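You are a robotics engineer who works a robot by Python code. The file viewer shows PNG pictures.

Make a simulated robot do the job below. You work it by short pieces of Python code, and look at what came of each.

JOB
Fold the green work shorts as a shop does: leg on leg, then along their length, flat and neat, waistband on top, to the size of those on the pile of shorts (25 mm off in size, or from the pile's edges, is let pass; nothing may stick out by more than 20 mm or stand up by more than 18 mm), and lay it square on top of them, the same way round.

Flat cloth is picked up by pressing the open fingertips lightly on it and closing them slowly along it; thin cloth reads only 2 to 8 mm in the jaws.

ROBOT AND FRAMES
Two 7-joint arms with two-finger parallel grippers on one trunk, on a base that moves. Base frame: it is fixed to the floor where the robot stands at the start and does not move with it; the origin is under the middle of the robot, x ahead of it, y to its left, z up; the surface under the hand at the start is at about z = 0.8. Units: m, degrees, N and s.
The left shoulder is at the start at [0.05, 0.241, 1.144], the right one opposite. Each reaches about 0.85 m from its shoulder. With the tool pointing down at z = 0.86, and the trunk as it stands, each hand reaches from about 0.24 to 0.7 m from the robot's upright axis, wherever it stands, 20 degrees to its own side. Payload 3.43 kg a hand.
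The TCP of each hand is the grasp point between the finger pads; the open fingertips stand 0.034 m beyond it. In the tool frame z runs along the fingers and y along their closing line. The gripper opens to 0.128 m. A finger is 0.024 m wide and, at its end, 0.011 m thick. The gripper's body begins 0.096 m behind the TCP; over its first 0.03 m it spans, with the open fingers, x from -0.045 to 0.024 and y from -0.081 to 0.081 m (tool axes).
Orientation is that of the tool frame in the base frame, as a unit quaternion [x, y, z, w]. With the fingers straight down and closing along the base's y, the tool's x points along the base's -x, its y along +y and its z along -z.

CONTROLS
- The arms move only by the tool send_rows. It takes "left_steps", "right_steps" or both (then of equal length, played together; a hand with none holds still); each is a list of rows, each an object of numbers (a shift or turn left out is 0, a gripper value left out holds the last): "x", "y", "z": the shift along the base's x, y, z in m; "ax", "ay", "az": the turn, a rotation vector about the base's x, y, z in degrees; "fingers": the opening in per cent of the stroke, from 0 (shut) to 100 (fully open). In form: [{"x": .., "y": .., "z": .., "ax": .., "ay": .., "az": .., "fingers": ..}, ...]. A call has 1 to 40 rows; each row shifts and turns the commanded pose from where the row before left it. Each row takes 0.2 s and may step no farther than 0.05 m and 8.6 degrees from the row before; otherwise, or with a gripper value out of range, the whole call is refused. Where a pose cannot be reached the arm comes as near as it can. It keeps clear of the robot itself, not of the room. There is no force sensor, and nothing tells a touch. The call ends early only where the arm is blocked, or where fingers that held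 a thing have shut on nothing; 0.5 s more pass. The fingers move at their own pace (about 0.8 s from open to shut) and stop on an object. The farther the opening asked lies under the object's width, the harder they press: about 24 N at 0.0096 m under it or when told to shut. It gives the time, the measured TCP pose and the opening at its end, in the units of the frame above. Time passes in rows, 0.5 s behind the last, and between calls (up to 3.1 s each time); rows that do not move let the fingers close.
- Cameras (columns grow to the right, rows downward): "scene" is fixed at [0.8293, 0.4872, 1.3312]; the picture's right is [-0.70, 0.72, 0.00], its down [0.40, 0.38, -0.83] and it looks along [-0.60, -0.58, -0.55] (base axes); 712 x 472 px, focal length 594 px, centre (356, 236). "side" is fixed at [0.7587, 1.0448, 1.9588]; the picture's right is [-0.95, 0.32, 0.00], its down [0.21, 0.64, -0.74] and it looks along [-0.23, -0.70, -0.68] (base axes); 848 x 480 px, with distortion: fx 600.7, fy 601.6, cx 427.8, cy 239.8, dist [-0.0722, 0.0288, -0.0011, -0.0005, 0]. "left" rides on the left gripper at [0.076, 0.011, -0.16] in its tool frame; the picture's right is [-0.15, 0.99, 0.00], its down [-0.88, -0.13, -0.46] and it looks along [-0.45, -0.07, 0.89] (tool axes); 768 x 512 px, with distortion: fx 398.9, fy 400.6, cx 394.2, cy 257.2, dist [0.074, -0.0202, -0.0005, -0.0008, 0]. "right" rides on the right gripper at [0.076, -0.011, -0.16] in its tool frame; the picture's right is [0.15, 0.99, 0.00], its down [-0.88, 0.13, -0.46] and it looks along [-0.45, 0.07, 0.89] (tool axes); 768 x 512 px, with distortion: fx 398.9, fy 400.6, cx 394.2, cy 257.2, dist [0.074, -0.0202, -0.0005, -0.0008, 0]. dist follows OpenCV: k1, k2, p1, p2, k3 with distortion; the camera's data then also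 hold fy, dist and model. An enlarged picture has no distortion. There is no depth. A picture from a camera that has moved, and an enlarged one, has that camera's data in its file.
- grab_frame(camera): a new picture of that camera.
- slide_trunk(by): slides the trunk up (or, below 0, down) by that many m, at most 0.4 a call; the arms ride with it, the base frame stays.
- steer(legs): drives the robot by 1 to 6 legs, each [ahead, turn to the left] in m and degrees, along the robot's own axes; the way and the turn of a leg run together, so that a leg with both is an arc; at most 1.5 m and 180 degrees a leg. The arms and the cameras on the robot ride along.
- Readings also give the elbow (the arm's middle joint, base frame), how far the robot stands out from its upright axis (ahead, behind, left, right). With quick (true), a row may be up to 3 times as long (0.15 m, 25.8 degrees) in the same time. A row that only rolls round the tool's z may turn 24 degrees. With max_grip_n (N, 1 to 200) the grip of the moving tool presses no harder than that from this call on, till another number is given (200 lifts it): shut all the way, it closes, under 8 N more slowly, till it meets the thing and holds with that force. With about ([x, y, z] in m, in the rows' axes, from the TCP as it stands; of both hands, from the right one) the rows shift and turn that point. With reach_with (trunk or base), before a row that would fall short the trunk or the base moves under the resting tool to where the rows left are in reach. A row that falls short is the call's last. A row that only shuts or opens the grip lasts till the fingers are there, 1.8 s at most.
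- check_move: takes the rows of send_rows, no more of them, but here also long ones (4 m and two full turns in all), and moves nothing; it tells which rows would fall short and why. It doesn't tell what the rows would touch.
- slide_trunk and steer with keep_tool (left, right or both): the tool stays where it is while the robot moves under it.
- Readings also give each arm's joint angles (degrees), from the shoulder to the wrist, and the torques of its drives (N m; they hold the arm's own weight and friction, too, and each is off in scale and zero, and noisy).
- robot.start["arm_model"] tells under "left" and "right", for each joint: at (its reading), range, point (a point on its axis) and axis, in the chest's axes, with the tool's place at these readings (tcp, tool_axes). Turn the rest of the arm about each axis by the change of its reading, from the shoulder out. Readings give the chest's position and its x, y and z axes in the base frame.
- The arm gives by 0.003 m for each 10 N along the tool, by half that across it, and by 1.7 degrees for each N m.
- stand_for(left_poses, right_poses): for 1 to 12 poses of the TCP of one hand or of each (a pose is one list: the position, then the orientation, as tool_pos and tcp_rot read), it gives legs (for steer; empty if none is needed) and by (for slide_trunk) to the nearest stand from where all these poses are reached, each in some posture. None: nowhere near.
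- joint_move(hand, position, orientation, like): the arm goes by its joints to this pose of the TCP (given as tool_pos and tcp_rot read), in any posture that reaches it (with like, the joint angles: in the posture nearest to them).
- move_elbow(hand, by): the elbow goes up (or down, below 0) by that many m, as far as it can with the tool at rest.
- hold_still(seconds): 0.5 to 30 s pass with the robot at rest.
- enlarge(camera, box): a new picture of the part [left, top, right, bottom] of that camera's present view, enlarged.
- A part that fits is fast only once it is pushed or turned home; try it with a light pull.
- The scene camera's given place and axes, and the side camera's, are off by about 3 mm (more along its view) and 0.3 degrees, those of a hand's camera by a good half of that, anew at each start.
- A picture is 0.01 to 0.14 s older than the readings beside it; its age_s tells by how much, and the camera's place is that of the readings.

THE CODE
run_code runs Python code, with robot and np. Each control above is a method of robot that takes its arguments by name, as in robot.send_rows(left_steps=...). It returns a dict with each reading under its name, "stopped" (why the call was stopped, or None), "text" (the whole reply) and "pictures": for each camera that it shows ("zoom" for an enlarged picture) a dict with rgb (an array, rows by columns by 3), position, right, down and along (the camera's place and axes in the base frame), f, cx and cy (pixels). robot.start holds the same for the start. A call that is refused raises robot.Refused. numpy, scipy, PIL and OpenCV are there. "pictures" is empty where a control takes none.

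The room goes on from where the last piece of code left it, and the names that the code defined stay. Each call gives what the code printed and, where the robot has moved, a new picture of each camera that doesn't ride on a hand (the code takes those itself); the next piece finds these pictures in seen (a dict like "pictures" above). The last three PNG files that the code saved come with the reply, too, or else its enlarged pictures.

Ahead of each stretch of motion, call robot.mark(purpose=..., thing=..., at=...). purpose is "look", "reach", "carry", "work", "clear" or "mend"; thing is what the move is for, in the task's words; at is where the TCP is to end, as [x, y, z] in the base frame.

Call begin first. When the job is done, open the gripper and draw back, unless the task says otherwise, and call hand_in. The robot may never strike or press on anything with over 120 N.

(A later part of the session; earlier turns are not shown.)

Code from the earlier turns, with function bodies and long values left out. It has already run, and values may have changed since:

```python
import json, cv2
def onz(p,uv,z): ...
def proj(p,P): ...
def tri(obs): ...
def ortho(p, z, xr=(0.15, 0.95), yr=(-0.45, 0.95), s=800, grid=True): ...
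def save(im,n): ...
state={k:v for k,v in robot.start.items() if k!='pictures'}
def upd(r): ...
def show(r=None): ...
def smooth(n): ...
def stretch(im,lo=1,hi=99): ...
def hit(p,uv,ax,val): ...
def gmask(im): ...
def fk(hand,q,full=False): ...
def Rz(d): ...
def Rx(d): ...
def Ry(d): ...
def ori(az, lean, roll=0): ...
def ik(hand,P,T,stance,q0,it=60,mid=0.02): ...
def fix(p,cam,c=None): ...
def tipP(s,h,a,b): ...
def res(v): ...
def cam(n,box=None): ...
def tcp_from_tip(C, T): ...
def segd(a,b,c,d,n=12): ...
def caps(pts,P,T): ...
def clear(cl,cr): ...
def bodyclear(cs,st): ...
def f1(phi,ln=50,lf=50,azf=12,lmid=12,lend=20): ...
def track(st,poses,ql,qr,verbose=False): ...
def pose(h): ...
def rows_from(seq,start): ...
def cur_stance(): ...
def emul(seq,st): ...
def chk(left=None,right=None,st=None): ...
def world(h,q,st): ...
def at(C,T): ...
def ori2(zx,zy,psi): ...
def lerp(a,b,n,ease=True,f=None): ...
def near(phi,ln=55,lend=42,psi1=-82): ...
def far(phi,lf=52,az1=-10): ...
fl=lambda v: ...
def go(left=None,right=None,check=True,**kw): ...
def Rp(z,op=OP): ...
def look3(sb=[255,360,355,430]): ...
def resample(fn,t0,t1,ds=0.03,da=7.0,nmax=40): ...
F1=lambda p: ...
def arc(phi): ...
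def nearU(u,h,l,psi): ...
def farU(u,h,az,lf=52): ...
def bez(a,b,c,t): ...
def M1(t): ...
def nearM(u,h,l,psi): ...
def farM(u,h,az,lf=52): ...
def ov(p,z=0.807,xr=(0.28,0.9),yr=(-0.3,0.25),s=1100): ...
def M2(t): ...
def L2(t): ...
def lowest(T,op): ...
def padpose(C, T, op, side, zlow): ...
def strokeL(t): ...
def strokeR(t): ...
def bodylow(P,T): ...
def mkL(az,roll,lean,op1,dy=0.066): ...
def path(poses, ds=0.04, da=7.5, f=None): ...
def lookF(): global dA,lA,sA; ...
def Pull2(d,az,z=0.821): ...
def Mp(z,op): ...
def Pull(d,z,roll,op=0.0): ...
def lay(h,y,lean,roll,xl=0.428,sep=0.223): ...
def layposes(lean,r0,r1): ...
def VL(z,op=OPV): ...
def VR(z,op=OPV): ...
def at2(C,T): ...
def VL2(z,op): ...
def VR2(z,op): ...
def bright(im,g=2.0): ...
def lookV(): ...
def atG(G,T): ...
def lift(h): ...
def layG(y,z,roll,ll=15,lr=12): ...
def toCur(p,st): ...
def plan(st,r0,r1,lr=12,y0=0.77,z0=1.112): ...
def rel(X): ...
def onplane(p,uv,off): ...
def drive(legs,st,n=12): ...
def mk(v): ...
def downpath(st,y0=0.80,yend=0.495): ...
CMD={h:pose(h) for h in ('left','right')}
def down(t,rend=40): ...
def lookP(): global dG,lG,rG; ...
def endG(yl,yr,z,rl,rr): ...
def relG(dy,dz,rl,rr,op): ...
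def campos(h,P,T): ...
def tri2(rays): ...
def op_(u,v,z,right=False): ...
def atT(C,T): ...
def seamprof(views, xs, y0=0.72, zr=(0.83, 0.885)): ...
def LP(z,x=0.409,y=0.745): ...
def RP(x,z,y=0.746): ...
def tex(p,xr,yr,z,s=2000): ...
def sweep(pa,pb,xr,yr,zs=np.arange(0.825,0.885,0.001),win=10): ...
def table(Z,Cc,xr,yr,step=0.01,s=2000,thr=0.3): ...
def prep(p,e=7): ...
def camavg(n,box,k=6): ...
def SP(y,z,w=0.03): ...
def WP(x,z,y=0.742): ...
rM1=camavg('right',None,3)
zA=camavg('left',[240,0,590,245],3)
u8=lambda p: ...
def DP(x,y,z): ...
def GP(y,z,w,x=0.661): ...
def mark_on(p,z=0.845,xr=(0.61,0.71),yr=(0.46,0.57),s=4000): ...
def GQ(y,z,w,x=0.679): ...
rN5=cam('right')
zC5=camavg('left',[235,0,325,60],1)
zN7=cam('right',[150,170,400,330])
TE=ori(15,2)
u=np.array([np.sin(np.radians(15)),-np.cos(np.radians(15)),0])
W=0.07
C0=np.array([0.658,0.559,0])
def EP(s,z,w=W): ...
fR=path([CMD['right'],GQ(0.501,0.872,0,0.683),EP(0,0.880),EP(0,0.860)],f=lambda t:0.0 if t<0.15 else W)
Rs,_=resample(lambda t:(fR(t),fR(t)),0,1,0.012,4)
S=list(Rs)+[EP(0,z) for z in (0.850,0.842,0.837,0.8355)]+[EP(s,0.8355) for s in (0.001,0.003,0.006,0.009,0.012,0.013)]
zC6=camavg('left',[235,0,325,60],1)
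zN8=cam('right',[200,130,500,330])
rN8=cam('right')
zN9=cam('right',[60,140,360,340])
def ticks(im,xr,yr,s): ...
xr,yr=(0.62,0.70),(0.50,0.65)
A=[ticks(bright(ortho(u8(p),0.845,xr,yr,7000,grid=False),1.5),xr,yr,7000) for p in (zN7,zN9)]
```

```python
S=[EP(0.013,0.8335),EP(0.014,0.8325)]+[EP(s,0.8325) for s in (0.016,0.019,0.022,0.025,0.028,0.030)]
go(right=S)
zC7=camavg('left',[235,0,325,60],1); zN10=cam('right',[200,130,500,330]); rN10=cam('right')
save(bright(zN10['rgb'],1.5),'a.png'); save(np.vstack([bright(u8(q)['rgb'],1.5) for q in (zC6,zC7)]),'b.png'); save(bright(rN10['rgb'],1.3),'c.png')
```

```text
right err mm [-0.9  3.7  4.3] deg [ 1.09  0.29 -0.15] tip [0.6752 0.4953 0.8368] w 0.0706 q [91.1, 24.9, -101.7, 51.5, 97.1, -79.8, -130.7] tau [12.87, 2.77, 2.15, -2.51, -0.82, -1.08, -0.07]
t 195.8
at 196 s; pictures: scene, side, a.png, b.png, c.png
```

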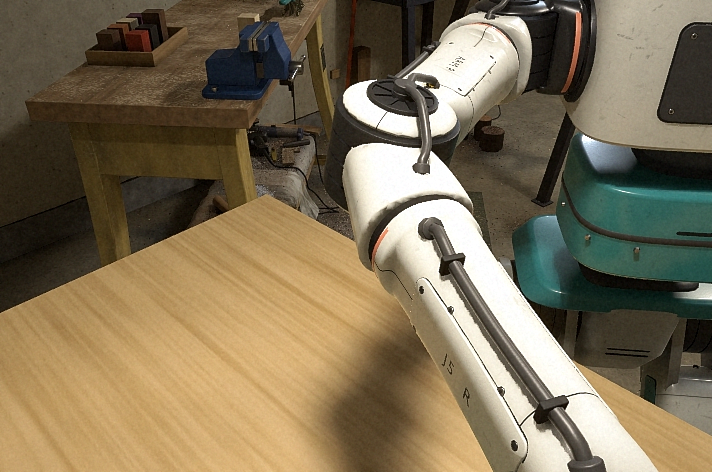

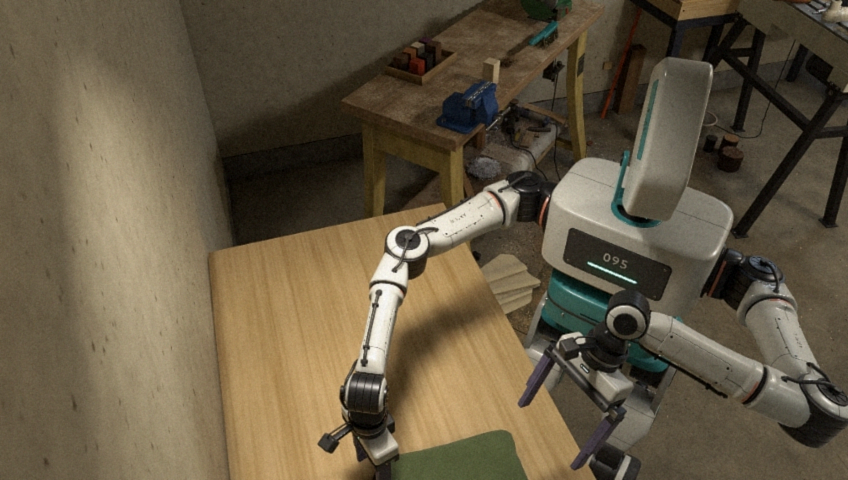

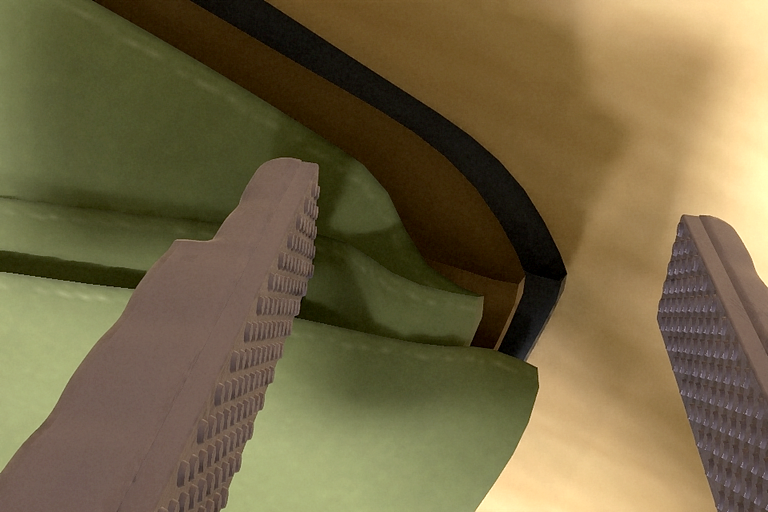

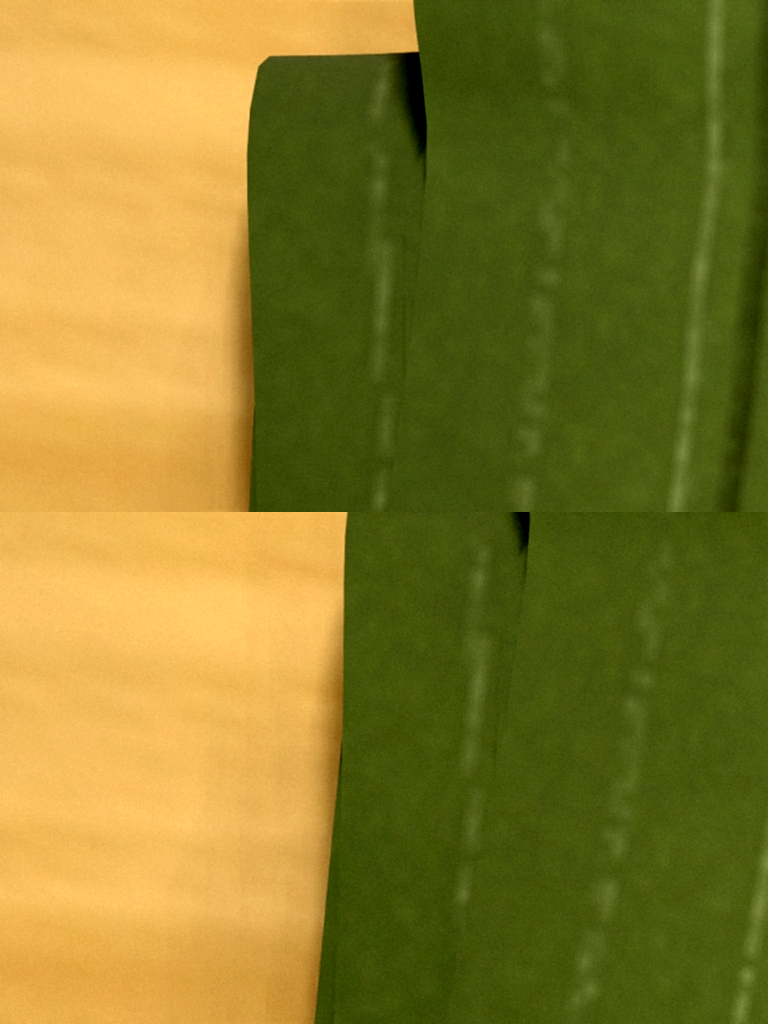

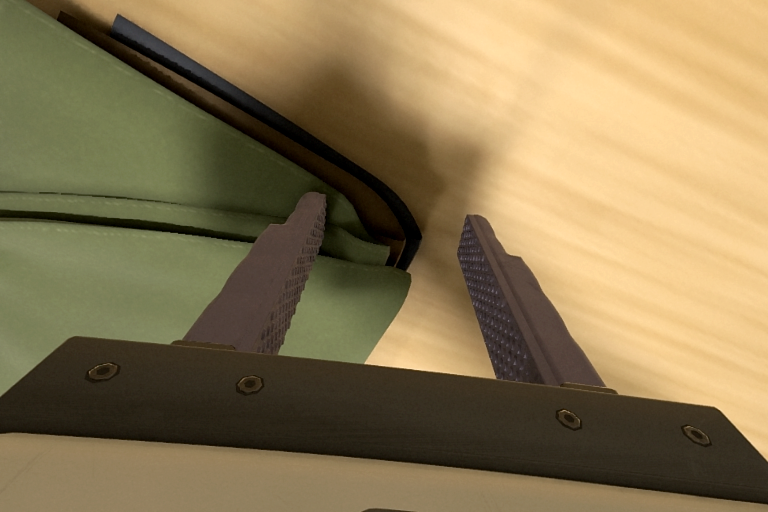

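```python
lO=cam('left'); zO=camavg('left',[240,0,590,245],1); sO=cam('side',[360,400,540,480])
xr,yr=(0.37,0.74),(0.45,0.80)
A=[ticks(bright(ortho(u8(p),0.842,xr,yr,2000),1.4),(0,0),(0,0),2000) for p in (zA,zO)]
save(np.hstack(A),'a.png')
A=[bright(ortho(u8(p),0.842,(0.55,0.76),(0.45,0.72),2500),1.4) for p in (rN5,rN10)]
save(np.hstack(A),'b.png'); save(bright(sO['rgb'],1.4),'c.png')
```

```text
at 196 s; pictures: a.png, b.png, c.png
```

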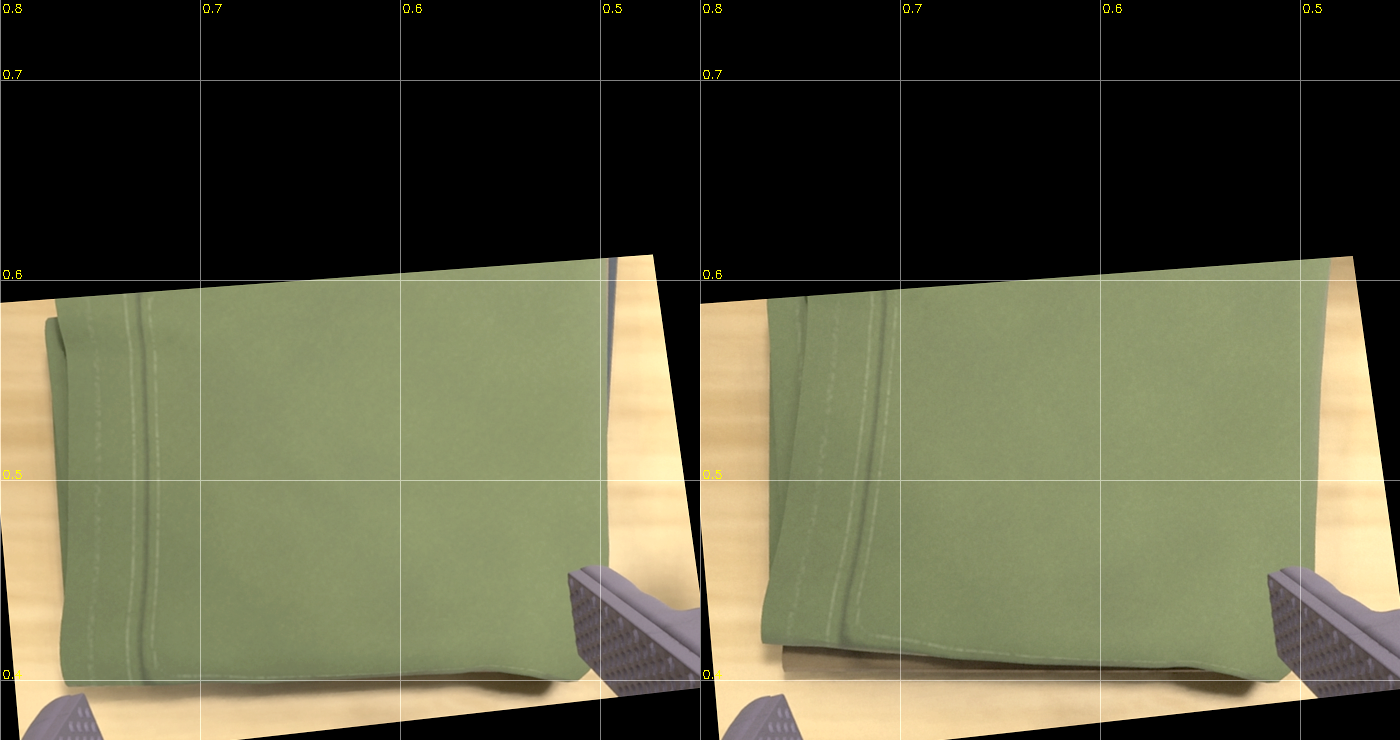

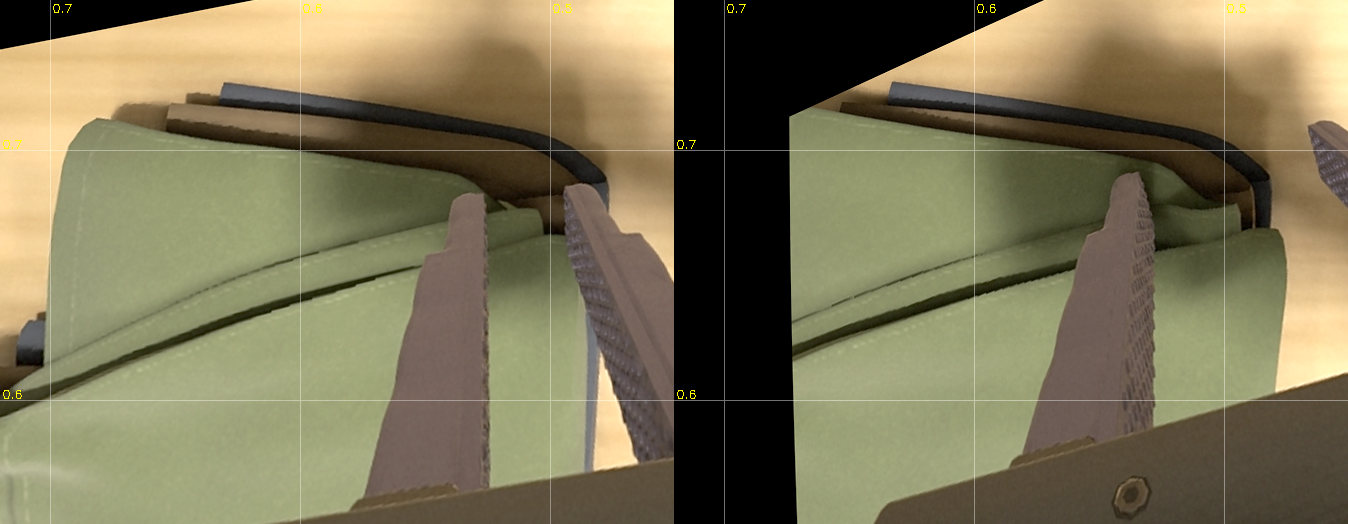

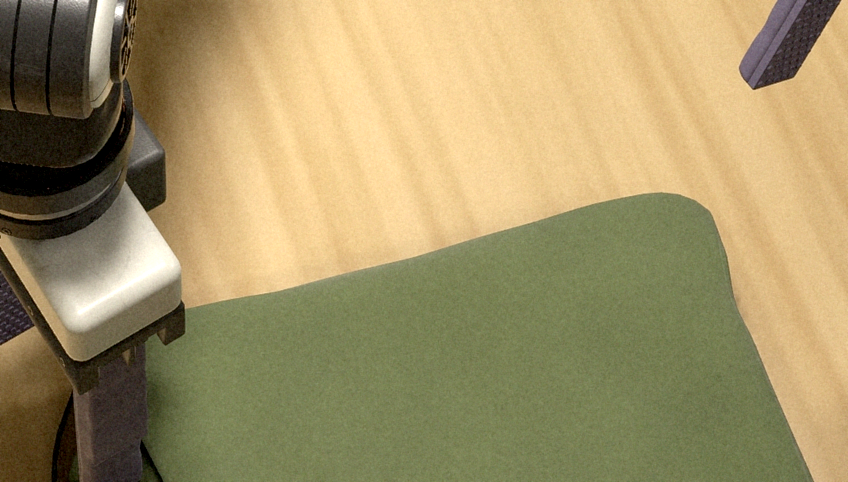

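```python
import linecache,re
names=sorted([k for k in linecache.cache if re.fullmatch(r'code\d+',k)],key=lambda k:int(k[4:]))
TV=Rz(17)@Rx(-3)@Rz(-17)@ori(17,24); v=np.array([-np.sin(np.radians(17)),np.cos(np.radians(17)),0]); WV=0.06
CV=np.array([0.577,0.726,0])
def VP(s,z,w=WV):
    C=CV+v*s+[0,0,z]; return at(C+TV@np.array([0,-1,0])*np.sign((TV@np.array([0,-1,0]))@v)*w/2,TV)+(w,)
fL=path([CMD['left'],at([0.50,0.72,0.97],ori(16,24)),VP(0,0.92),VP(0,0.878)],f=lambda t:0.128+(WV-0.128)*min(1,1.3*t))
Rv=at([0.625,0.505,0.965],ori(28,20))
fR=path([CMD['right'],EP(0.028,0.875),EP(0.028,0.91),Rv],f=lambda t:0.07+0.04*t*t)
Ls,Rs=resample(lambda t:(fL(t),fR(t)),0,1,0.035,6)
print(len(Ls),chk(list(Ls)+[VP(0,0.835),VP(0.016,0.835)],list(Rs)+[Rs[-1]]*2))
robot.mark(purpose='mend',thing='green work shorts (draw the top waistband level with the lower)',at=[float(q) for q in VP(0.012,0.836)[0]])
go(left=Ls,right=Rs)
lP=cam('left'); rP=cam('right')
def mark_h(p,h,z,xr,yr,s):
    im=bright(ortho(u8(p),z,xr,yr,s),1.4).copy(); P,T=pose(h); w=state[h+'_gripper_width']/2
    for sg in (-1,1):
        pts=[P+T@np.array([a,sg*b,0.034]) for a,b in ((-.012,w),(-.012,w+.011),(.012,w+.011),(.012,w))]
        cv2.polylines(im,[np.array([[(yr[1]-q[1])*s,(xr[1]-q[0])*s] for q in pts]).astype(np.int32)],True,(255,0,0),1)
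    return im
save(bright(lP['rgb'],1.3),'a.png'); save(bright(rP['rgb'],1.3),'b.png'); save(mark_h(lP,'left',0.843,(0.50,0.74),(0.50,0.81),3000),'c.png')
```

```text
13 every row is in reach
left err mm [ 0.6 -0.   0.5] deg [0.03 0.04 0.14] tip [0.5688 0.7547 0.8769] w 0.0596 q [85.3, 6.6, -82.7, 46.4, -103.2, 68.0, 19.9] tau [16.29, 0.02, 4.65, 1.77, 0.06, -0.52, 0.1]
right err mm [ 0.3 -0.   1. ] deg [0.06 0.18 0.12] tip [0.6252 0.505  0.966 ] w 0.1109 q [108.5, 35.9, -102.4, 89.2, 87.2, -79.6, -116.6] tau [13.41, -0.47, 6.95, -2.98, -0.21, 0.14, -0.02]
t 199.2
at 199 s; pictures: scene, side, a.png, b.png, c.png
```

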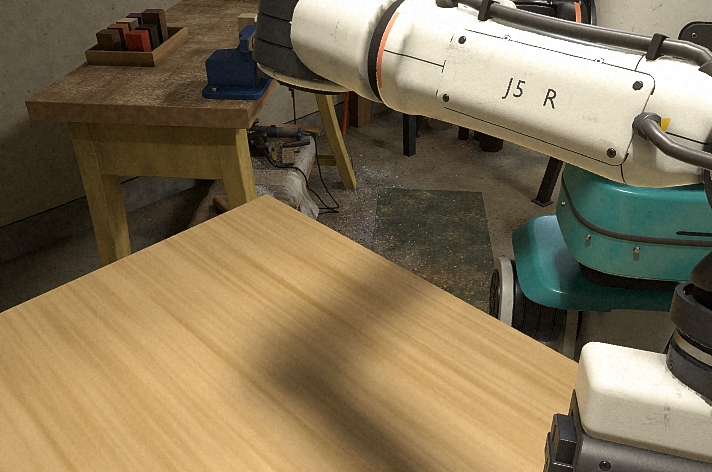

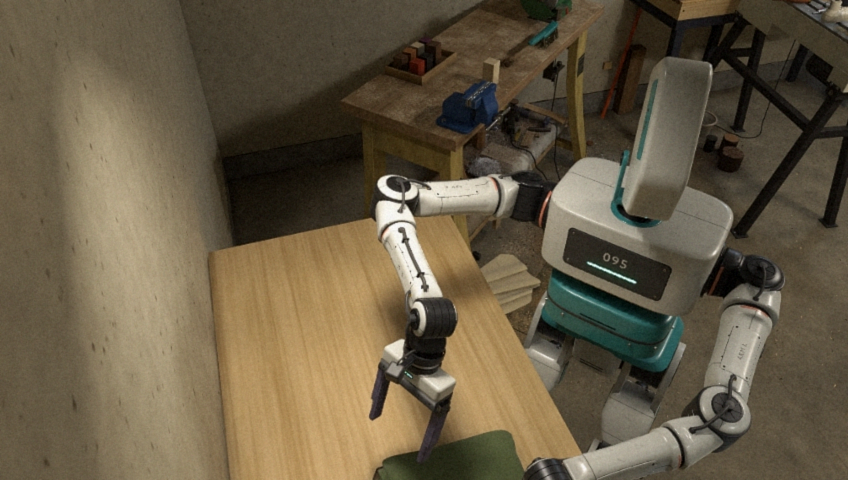

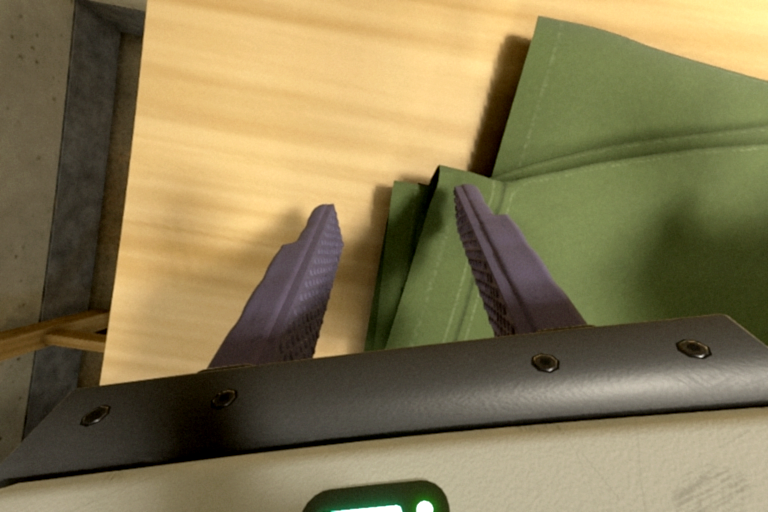

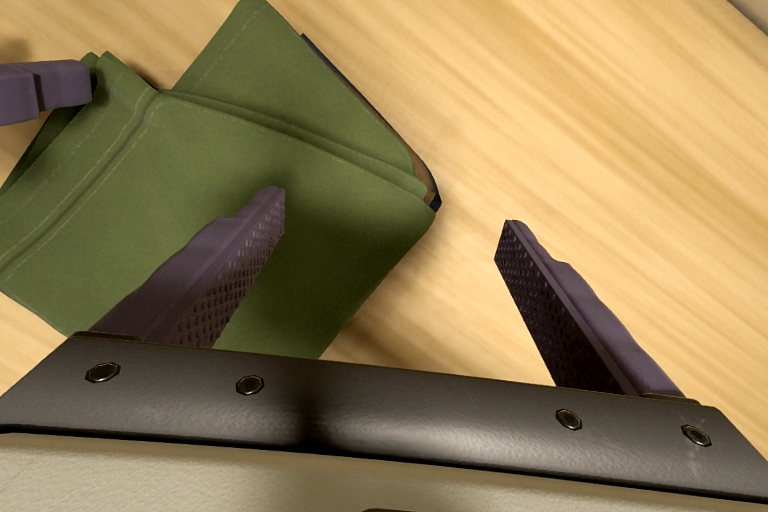

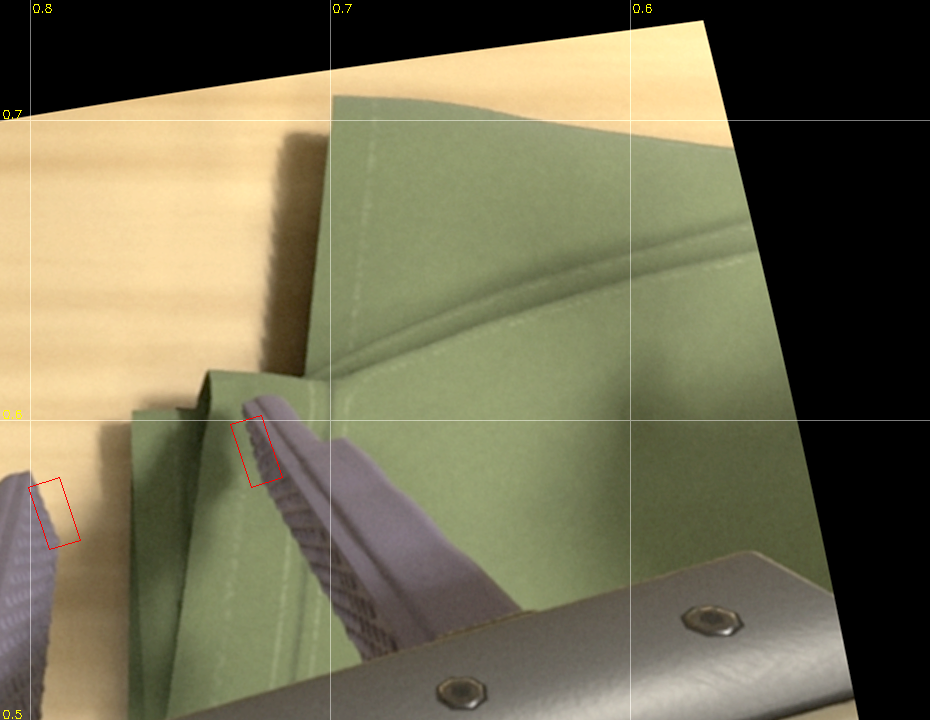

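```python
CV=np.array([0.584,0.724,0])
S=[VP(0,z) for z in (0.864,0.851,0.842,0.838,0.8365)]+[VP(s,0.8365) for s in (0.001,0.003,0.006,0.009,0.012,0.013)]
go(left=S)
lP1=cam('left'); rP1=cam('right')
save(bright(lP1['rgb'],1.3),'a.png'); save(bright(rP1['rgb'],1.3),'b.png'); save(np.hstack([mark_h(p,'left',0.841,(0.52,0.66),(0.66,0.81),4000) for p in (lP,lP1)]),'c.png')
```

```text
left err mm [ 1.1 -0.5  0.8] deg [-0.15 -0.1  -0.02] tip [0.5726 0.7644 0.8357] w 0.0602 q [81.7, 4.5, -83.1, 40.2, -103.3, 63.6, 15.8] tau [15.31, 0.93, 3.41, 1.13, -0.29, -0.25, 0.02]
t 201.6
at 202 s; pictures: scene, side, a.png, b.png, c.png
```

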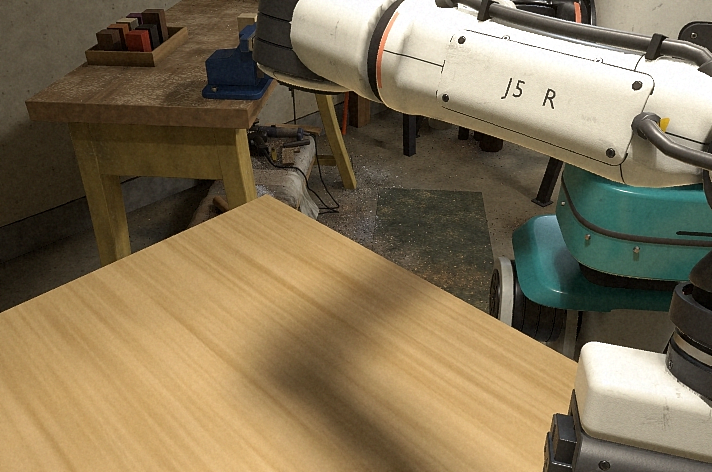

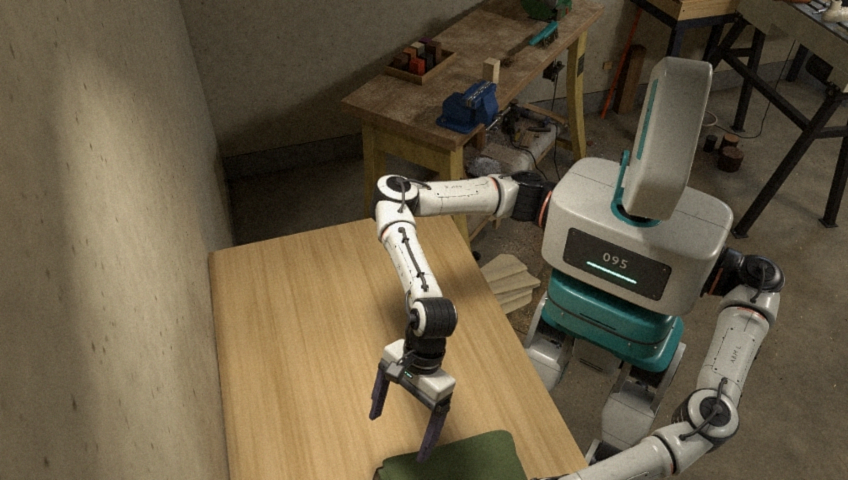

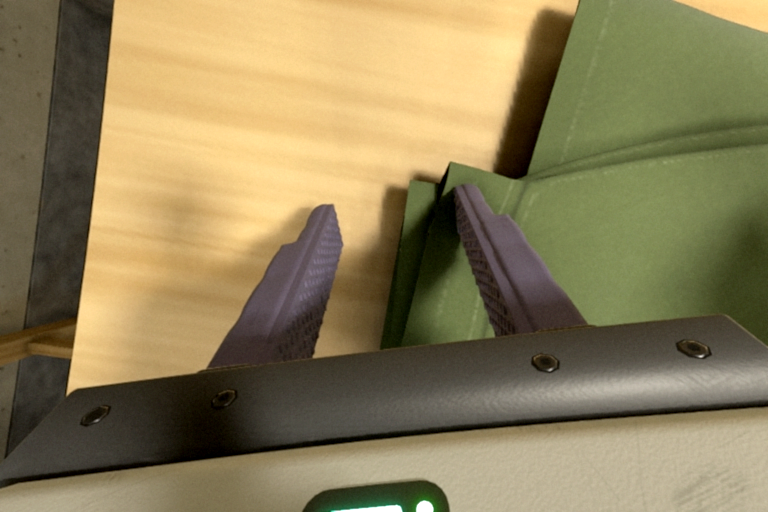

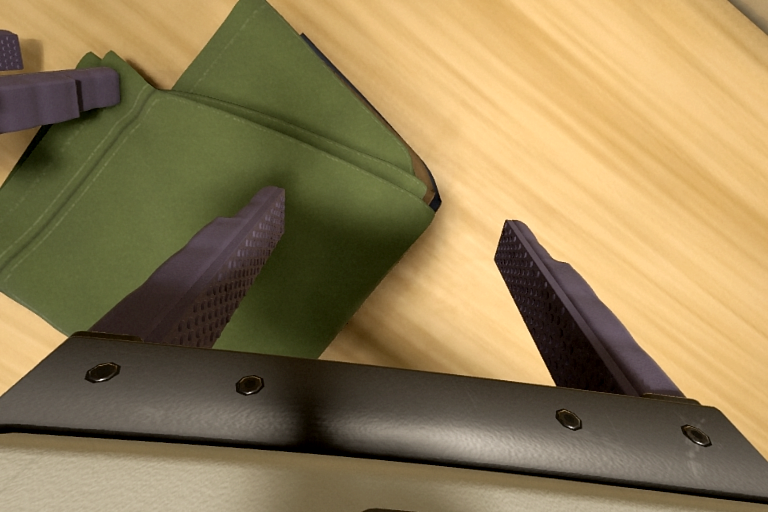

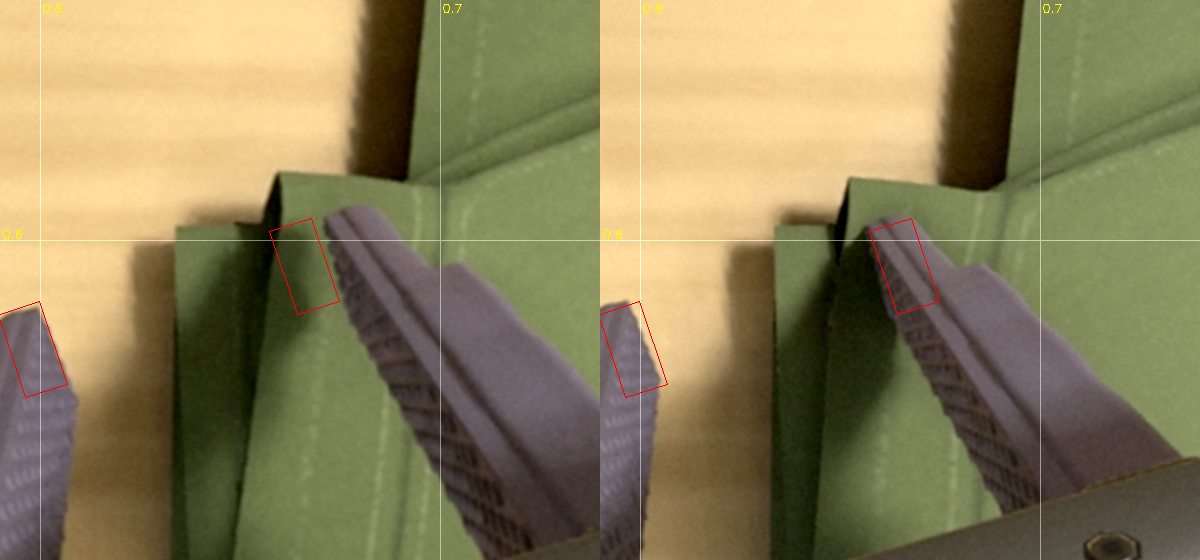

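```python
S=[VP(s,0.836) for s in (0.014,0.016,0.018,0.020,0.021)]
go(left=S)
lP2=cam('left'); rP2=cam('right')
save(bright(lP2['rgb'],1.3),'a.png'); save(bright(rP2['rgb'],1.3),'b.png'); save(np.hstack([mark_h(p,'left',0.841,(0.52,0.66),(0.66,0.81),4000) for p in (lP1,lP2)]),'c.png')
```

```text
left err mm [ 0.6 -0.4  1.1] deg [-0.15 -0.1  -0.02] tip [0.5698 0.7722 0.8355] w 0.0602 q [81.6, 5.1, -82.9, 39.8, -103.0, 63.6, 14.7] tau [15.51, 0.43, 3.38, 0.78, -0.31, -0.23, 0.0]
t 203.0
at 203 s; pictures: scene, side, a.png, b.png, c.png
```

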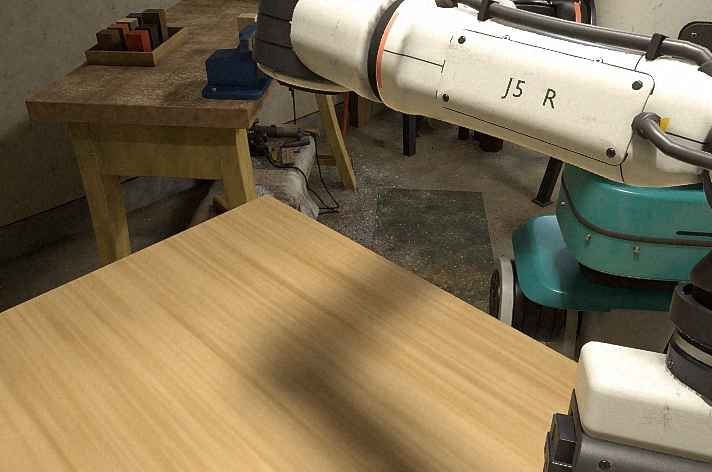

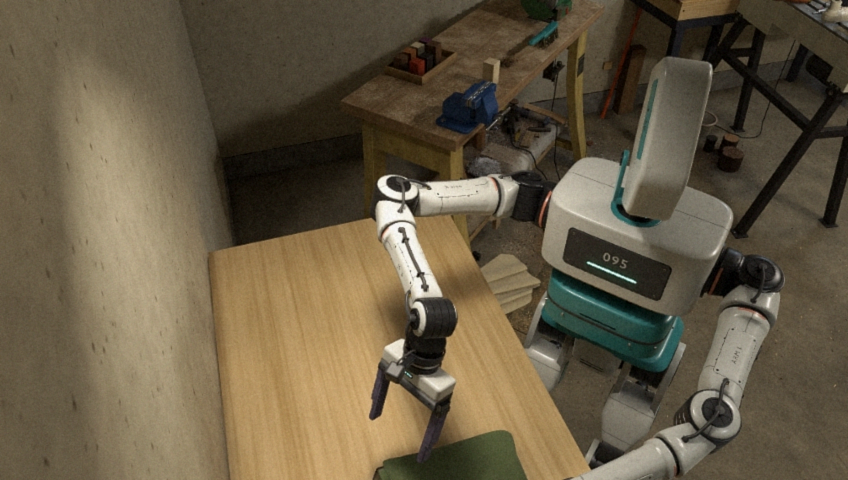

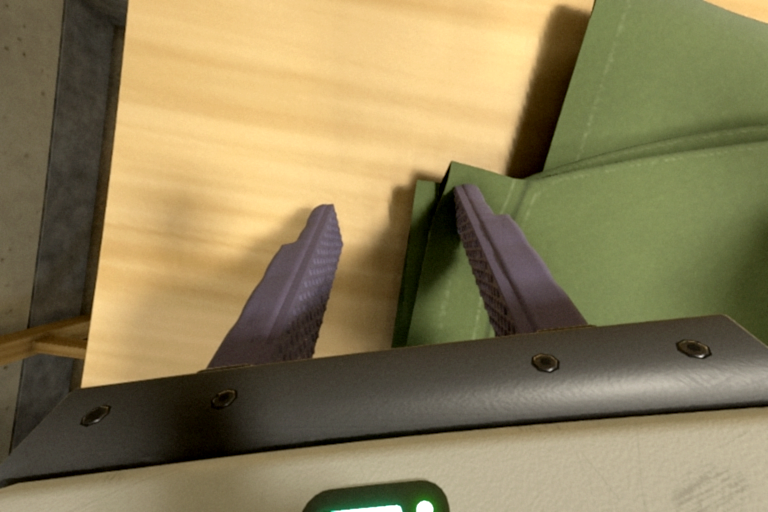

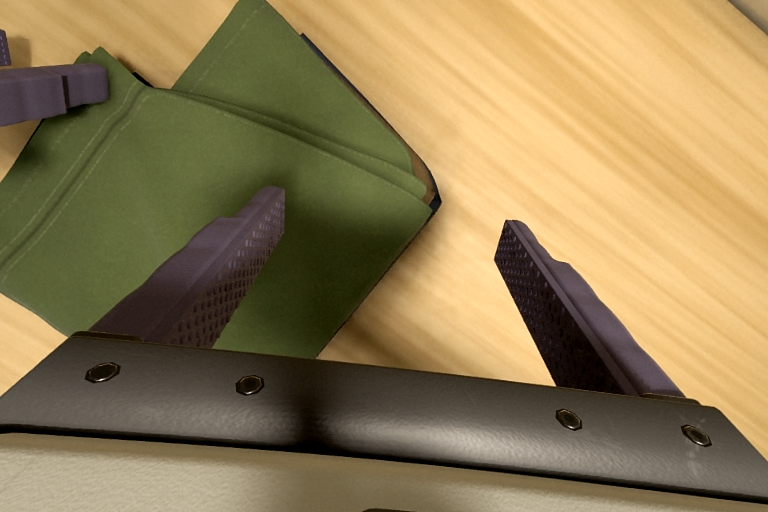

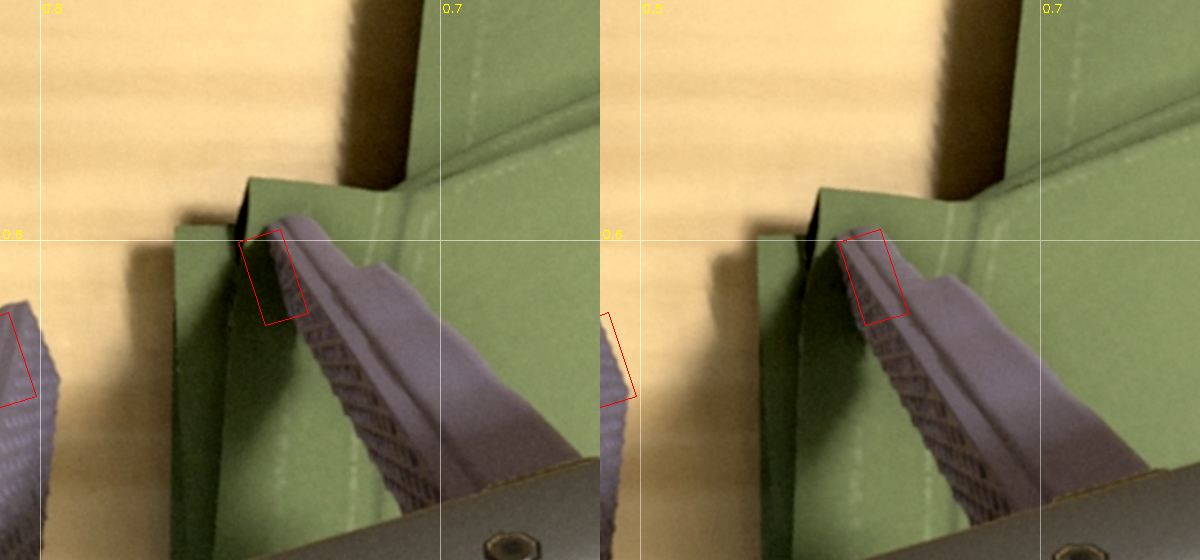

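```python
La=at([0.515,0.735,0.945],ori(12,26))
fU=path([CMD['left'],VP(0.021,0.885),La],f=lambda t:0.06+0.04*t*t)
Us,_=resample(lambda t:(fU(t),fU(t)),0,1,0.03,6)
robot.mark(purpose='clear',thing='green work shorts',at=[float(q) for q in La[0]])
go(left=Us)
lQ=camavg('left',None,3); rQ=camavg('right',None,3); zQl=camavg('left',[330,90,560,260],2); zQr=camavg('right',[40,20,240,170],2); sQ=cam('side',[360,400,540,480])
save(bright(u8(lQ)['rgb'],1.3),'a.png'); save(bright(u8(rQ)['rgb'],1.3),'b.png'); save(np.vstack([bright(u8(q)['rgb'],1.4) for q in (zQl,zQr)]),'c.png')
```

```text
left err mm [-0.1  0.4 -0.1] deg [0.35 0.12 0.22] tip [0.5149 0.7356 0.9449] w 0.0997 q [90.9, 19.6, -82.4, 73.6, -104.1, 75.0, 28.8] tau [15.37, -0.75, 6.65, 0.95, 0.01, -0.42, 0.06]
t 204.8
at 205 s; pictures: scene, side, a.png, b.png, c.png
```

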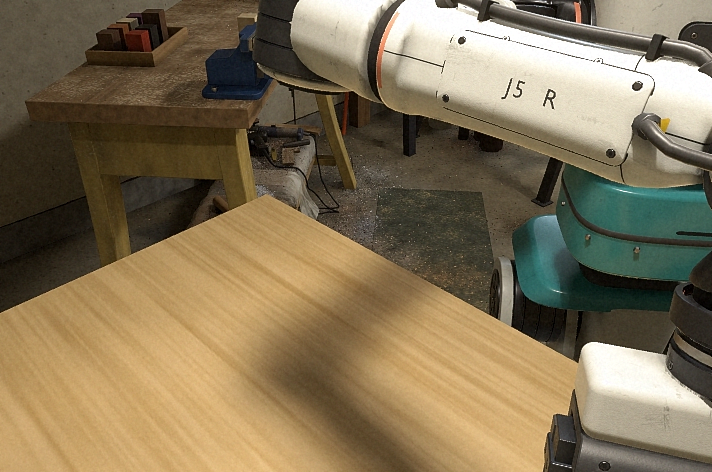

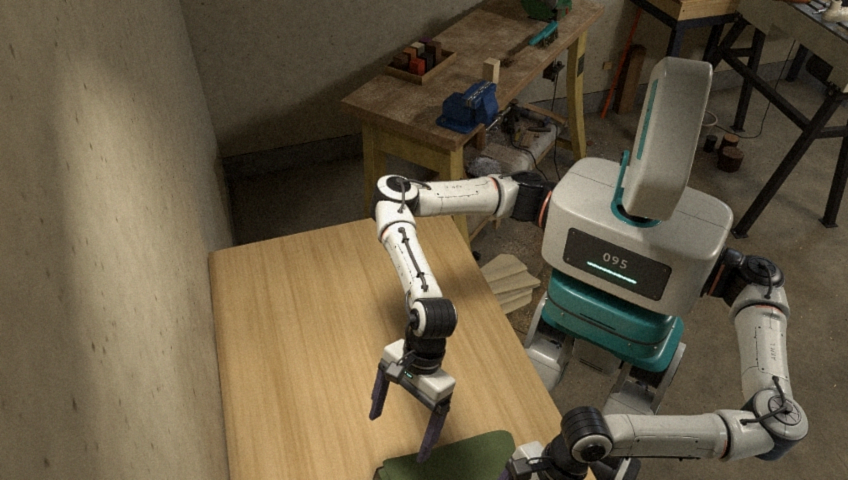

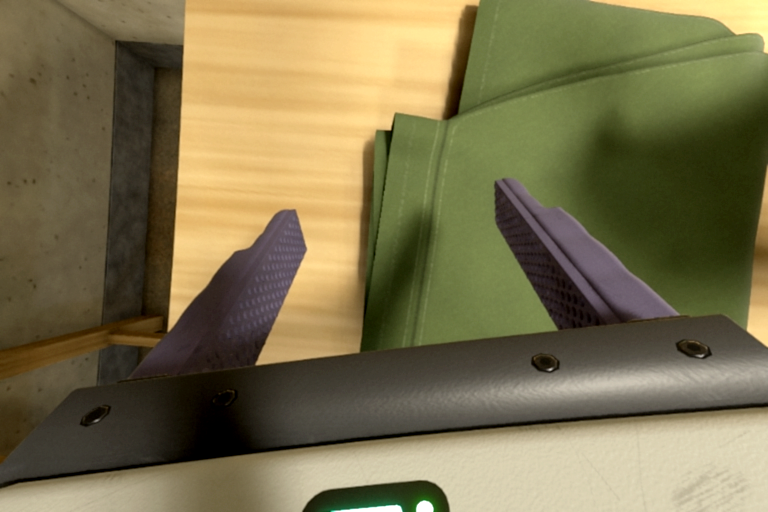

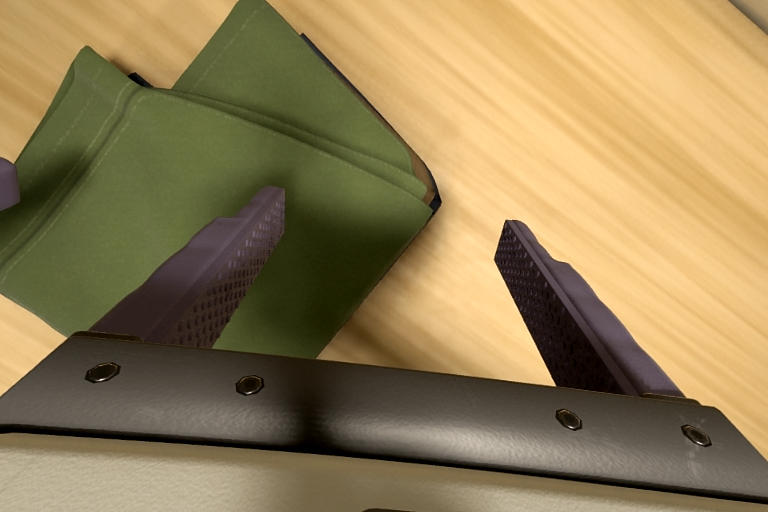

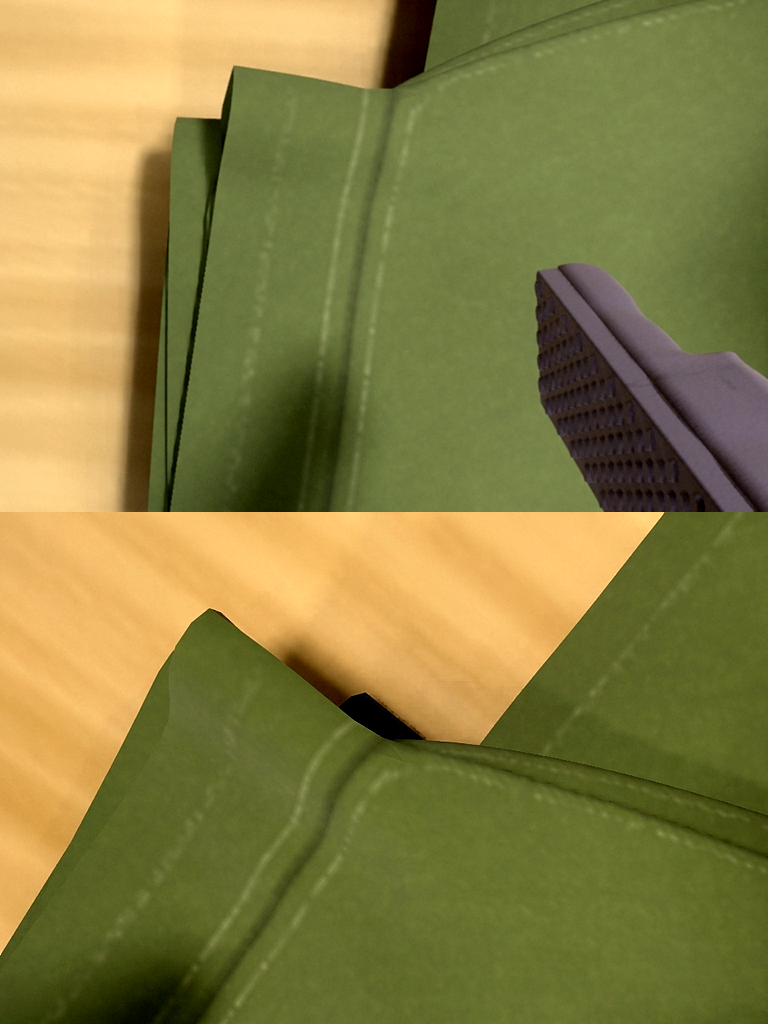

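```python
for p in (lQ,rQ): prep(p,3)
for p in (zQl,zQr): prep(p,5)
def align(pa,pb,xr,yr,z=0.845):
    a,ma=tex(pa,xr,yr,z); a=np.clip(a,-.03,.03); best=(-1,0,0)
    X2=(xr[0]-0.01,xr[1]+0.01);Y2=(yr[0]-0.01,yr[1]+0.01)
    b,mb=tex(pb,X2,Y2,z); b=np.clip(b,-.03,.03)
    R=cv2.matchTemplate(b.astype(np.float32),a.astype(np.float32),cv2.TM_CCOEFF_NORMED); i,j=np.unravel_index(R.argmax(),R.shape)
    return R.max(),-(i-20)/2000,-(j-20)/2000
c,dx,dy=align(lQ,rQ,(0.565,0.595),(0.62,0.66)); print(c,dx,dy)
def shifted(p,dx,dy): q=dict(p); q['position']=np.array(p['position'])-[dx,dy,0]; return q
xr,yr=(0.50,0.72),(0.48,0.78)
Z,Cc=sweep(lQ,shifted(rQ,dx,dy),xr,yr,win=12); table(Z,Cc,xr,yr,thr=0.22)
xr,yr=(0.55,0.63),(0.68,0.78)
Z,Cc=sweep(zQl,shifted(zQr,dx,dy),xr,yr,win=6); table(Z,Cc,xr,yr,step=0.005,thr=0.3)
X,res=tri([(zQl,(235,66)),(shifted(zQr,dx,dy),(211,608-512))]); print('top corner',X,res)
save(np.hstack([bright(ortho(u8(p),0.84,(0.38,0.74),(0.46,0.79),2000),1.4) for p in (lQ,rQ)]),'a.png')
```

```text
0.5872683 0.001 -0.004
   y:  0.775 0.765 0.755 0.745 0.735 0.725 0.715 0.705 0.695 0.685 0.675 0.665 0.655 0.645 0.635 0.625 0.615 0.605 0.595 0.585 0.575 0.565 0.555 0.545 0.535 0.525 0.515 0.505 0.495 0.485
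0.715      .     .     .     .     .     .     .     .     .     .     .     .     .     .     .     .     .     .     .     .     .     .     .     .     .     .     .     .     .     .
0.705      .     .     .     .     .     .     .     .     .     .     .     .   829     .     .   827   828     .     .     .     .     .     .     .     .     .     .     .     .     .
0.695      .     .     .     .     .     .     .     .   837   838   839   840   840   840   840   838   838   837   836   836   831   832   832     .     .     .     .     .     .     .
0.685      .     .     .     .     .     .     .     .   837   838   839   840   840   840   840   839   838   838   837   837   836   836   837   838   842   837     .     .     .     .
0.675      .     .     .     .     .     .     .     .   838   838   839   841   841   841   840   839   839   838   838   838   838   841   841   841   842   843   846     .     .     .
0.665      .     .     .     .     .     .     .     .   838   838   839   841   841   841   839   839   839   839   841   842   842   843   843   845   847   848   848   846     .     .
0.655      .     .     .     .     .     .     .     .   838   838   840   841   841   840   841   842   842   843   844   846   847   847   848   848   849   849   848   846     .     .
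0.645      .     .     .     .     .     .     .     .   837   838   839   840   842   844   845   846   848   848   848   848   848   848   849   849   849   848   847   845     .   825
0.635      .     .     .     .     .     .     .   826   837   838   843   846   848   850   851   851   851   850   848   848   847   847   847   847   847   846   846   846   837   825
0.625      .     .     .     .     .     .     .     .   852   849   849   850   851   852   851   850   849   848   847   847   846   845   845   846   846   846   846   846   837     .
0.615      .     .     .     .     .     .     .   847   855   852   852   851   851   849   848   848   847   846   846   846   846   845   845   845   846   847   847   847   843     .
0.605      .     .     .   855   855   853   852   852   851   850   848   847   846   846   846   846   846   846   845   846   846   847   846   846   847   848   848   848   843     .
0.595      .   828   830     .   854   852   852   852   849   848   846   845   845   845   845   846   861   860     .   841   847   848   848   841   848   848   848   848     .     .
0.585      .   827   845   865     .   845   845   844   846   846   846   845   845   845   845   845   857   866     .     .   848   848   849   849   848   848   849   849     .     .
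0.575      .   826   842   843   843   844   844   844   844   845   845   845   845   845   845   845   859     .     .     .   832   848   850   850     .     .   849   849   841     .
0.565      .   826   841   842   842   843   843   843   844   846   847     .   845   845   845   845   858     .     .     .   830   848   849   850   851   851   850     .   842     .
0.555      .   827   841   841   841   842   842   842   845   846   848     .     .   846   845   845     .     .     .     .     .   847   848   851   852   852   851     .   843     .
0.545      .   828   841   841   841   841   842   842   845   846   848     .     .     .     .     .     .     .     .     .     .   852   848   850   852   853   852   843   843     .
0.535      .   828   840   841   841   841   842   842   844   846   848     .     .     .     .     .     .     .     .     .     .   845   846   849   865   853   853   841   842     .
0.525      .   837   840   841   841   841   842   842   844   845   846   847     .     .     .     .     .     .     .     .     .   845   846   848   850   852   854   840   844     .
0.515      .   827   841   841   841   842   842   842   845   845   846   846     .     .     .     .     .     .     .     .     .   845   846   847   850   851   848   846   845     .
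0.505      .     .   841   841   841   842   842   842   845   845   845   845   856     .     .     .     .     .     .     .     .   845   846   846   865   852   853   835   835     .
   y:  0.778 0.773 0.768 0.763 0.758 0.753 0.748 0.743 0.738 0.733 0.728 0.723 0.718 0.713 0.708 0.703 0.698 0.693 0.688 0.682
0.628      .     .     .     .     .     .     .     .     .     .     .     .     .     .     .   835   837   837   838   841
0.623      .     .     .     .     .     .     .     .     .     .     .     .     .     .     .   836   844   845   845   846
0.618      .     .     .     .     .     .     .     .     .     .     .     .     .     .     .     .   846   847   849   851
0.613      .     .     .     .     .     .     .     .     .     .     .     .     .   838   849   852   851   851   852   852
0.608      .     .     .     .     .     .   856   855   854   852     .     .   849   851   851   851   851   851   850   850
0.603      .     .   827   829   831   858   857   855   855   855   853   853   852   852   851   851   850   850   849   848
0.598      .     .   828     .   831   832     .   855   855   855   853   853   852   852   851   851   850   849   848   848
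0.593      .     .     .     .   829   831   865   853     .   881   852   852   852   851   851   850   849   849   848   847
0.588      .     .   834   835   828   848   865   850   866   868   872   873   848   849   849   849   849   848   847   847
0.583      .     .   834   834   845   845   865   866   866   865   873   873   845   845   844   845   846   846   846   845
0.578      .     .     .   832   843   844   843   843   843   843   844   844   844   844   844   844   844   844   845   845
0.573      .     .   829   831   842   843   842   842   842   843   843   844   844   843   843   843   844   844   844   845
0.568      .     .   829     .   842   842   842   842   842   843   843   843   843   843   843   843   844   844   845   845
0.562      .     .   825     .   842   842   841   841   841   842   842   842   842   842   842   843   844   845   846   846
0.557      .     .   826     .   842   842   841   841   841   841   841   841   842   842   842   843   844   845   846   846
0.552      .     .   826   841   841   841   841   841   841   841   841   841   841   842   842   843   844   845   859     .
top corner [0.6096 0.7541 0.855 ] [0.0002, 0.0002]
at 205 s; pictures: a.png
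```

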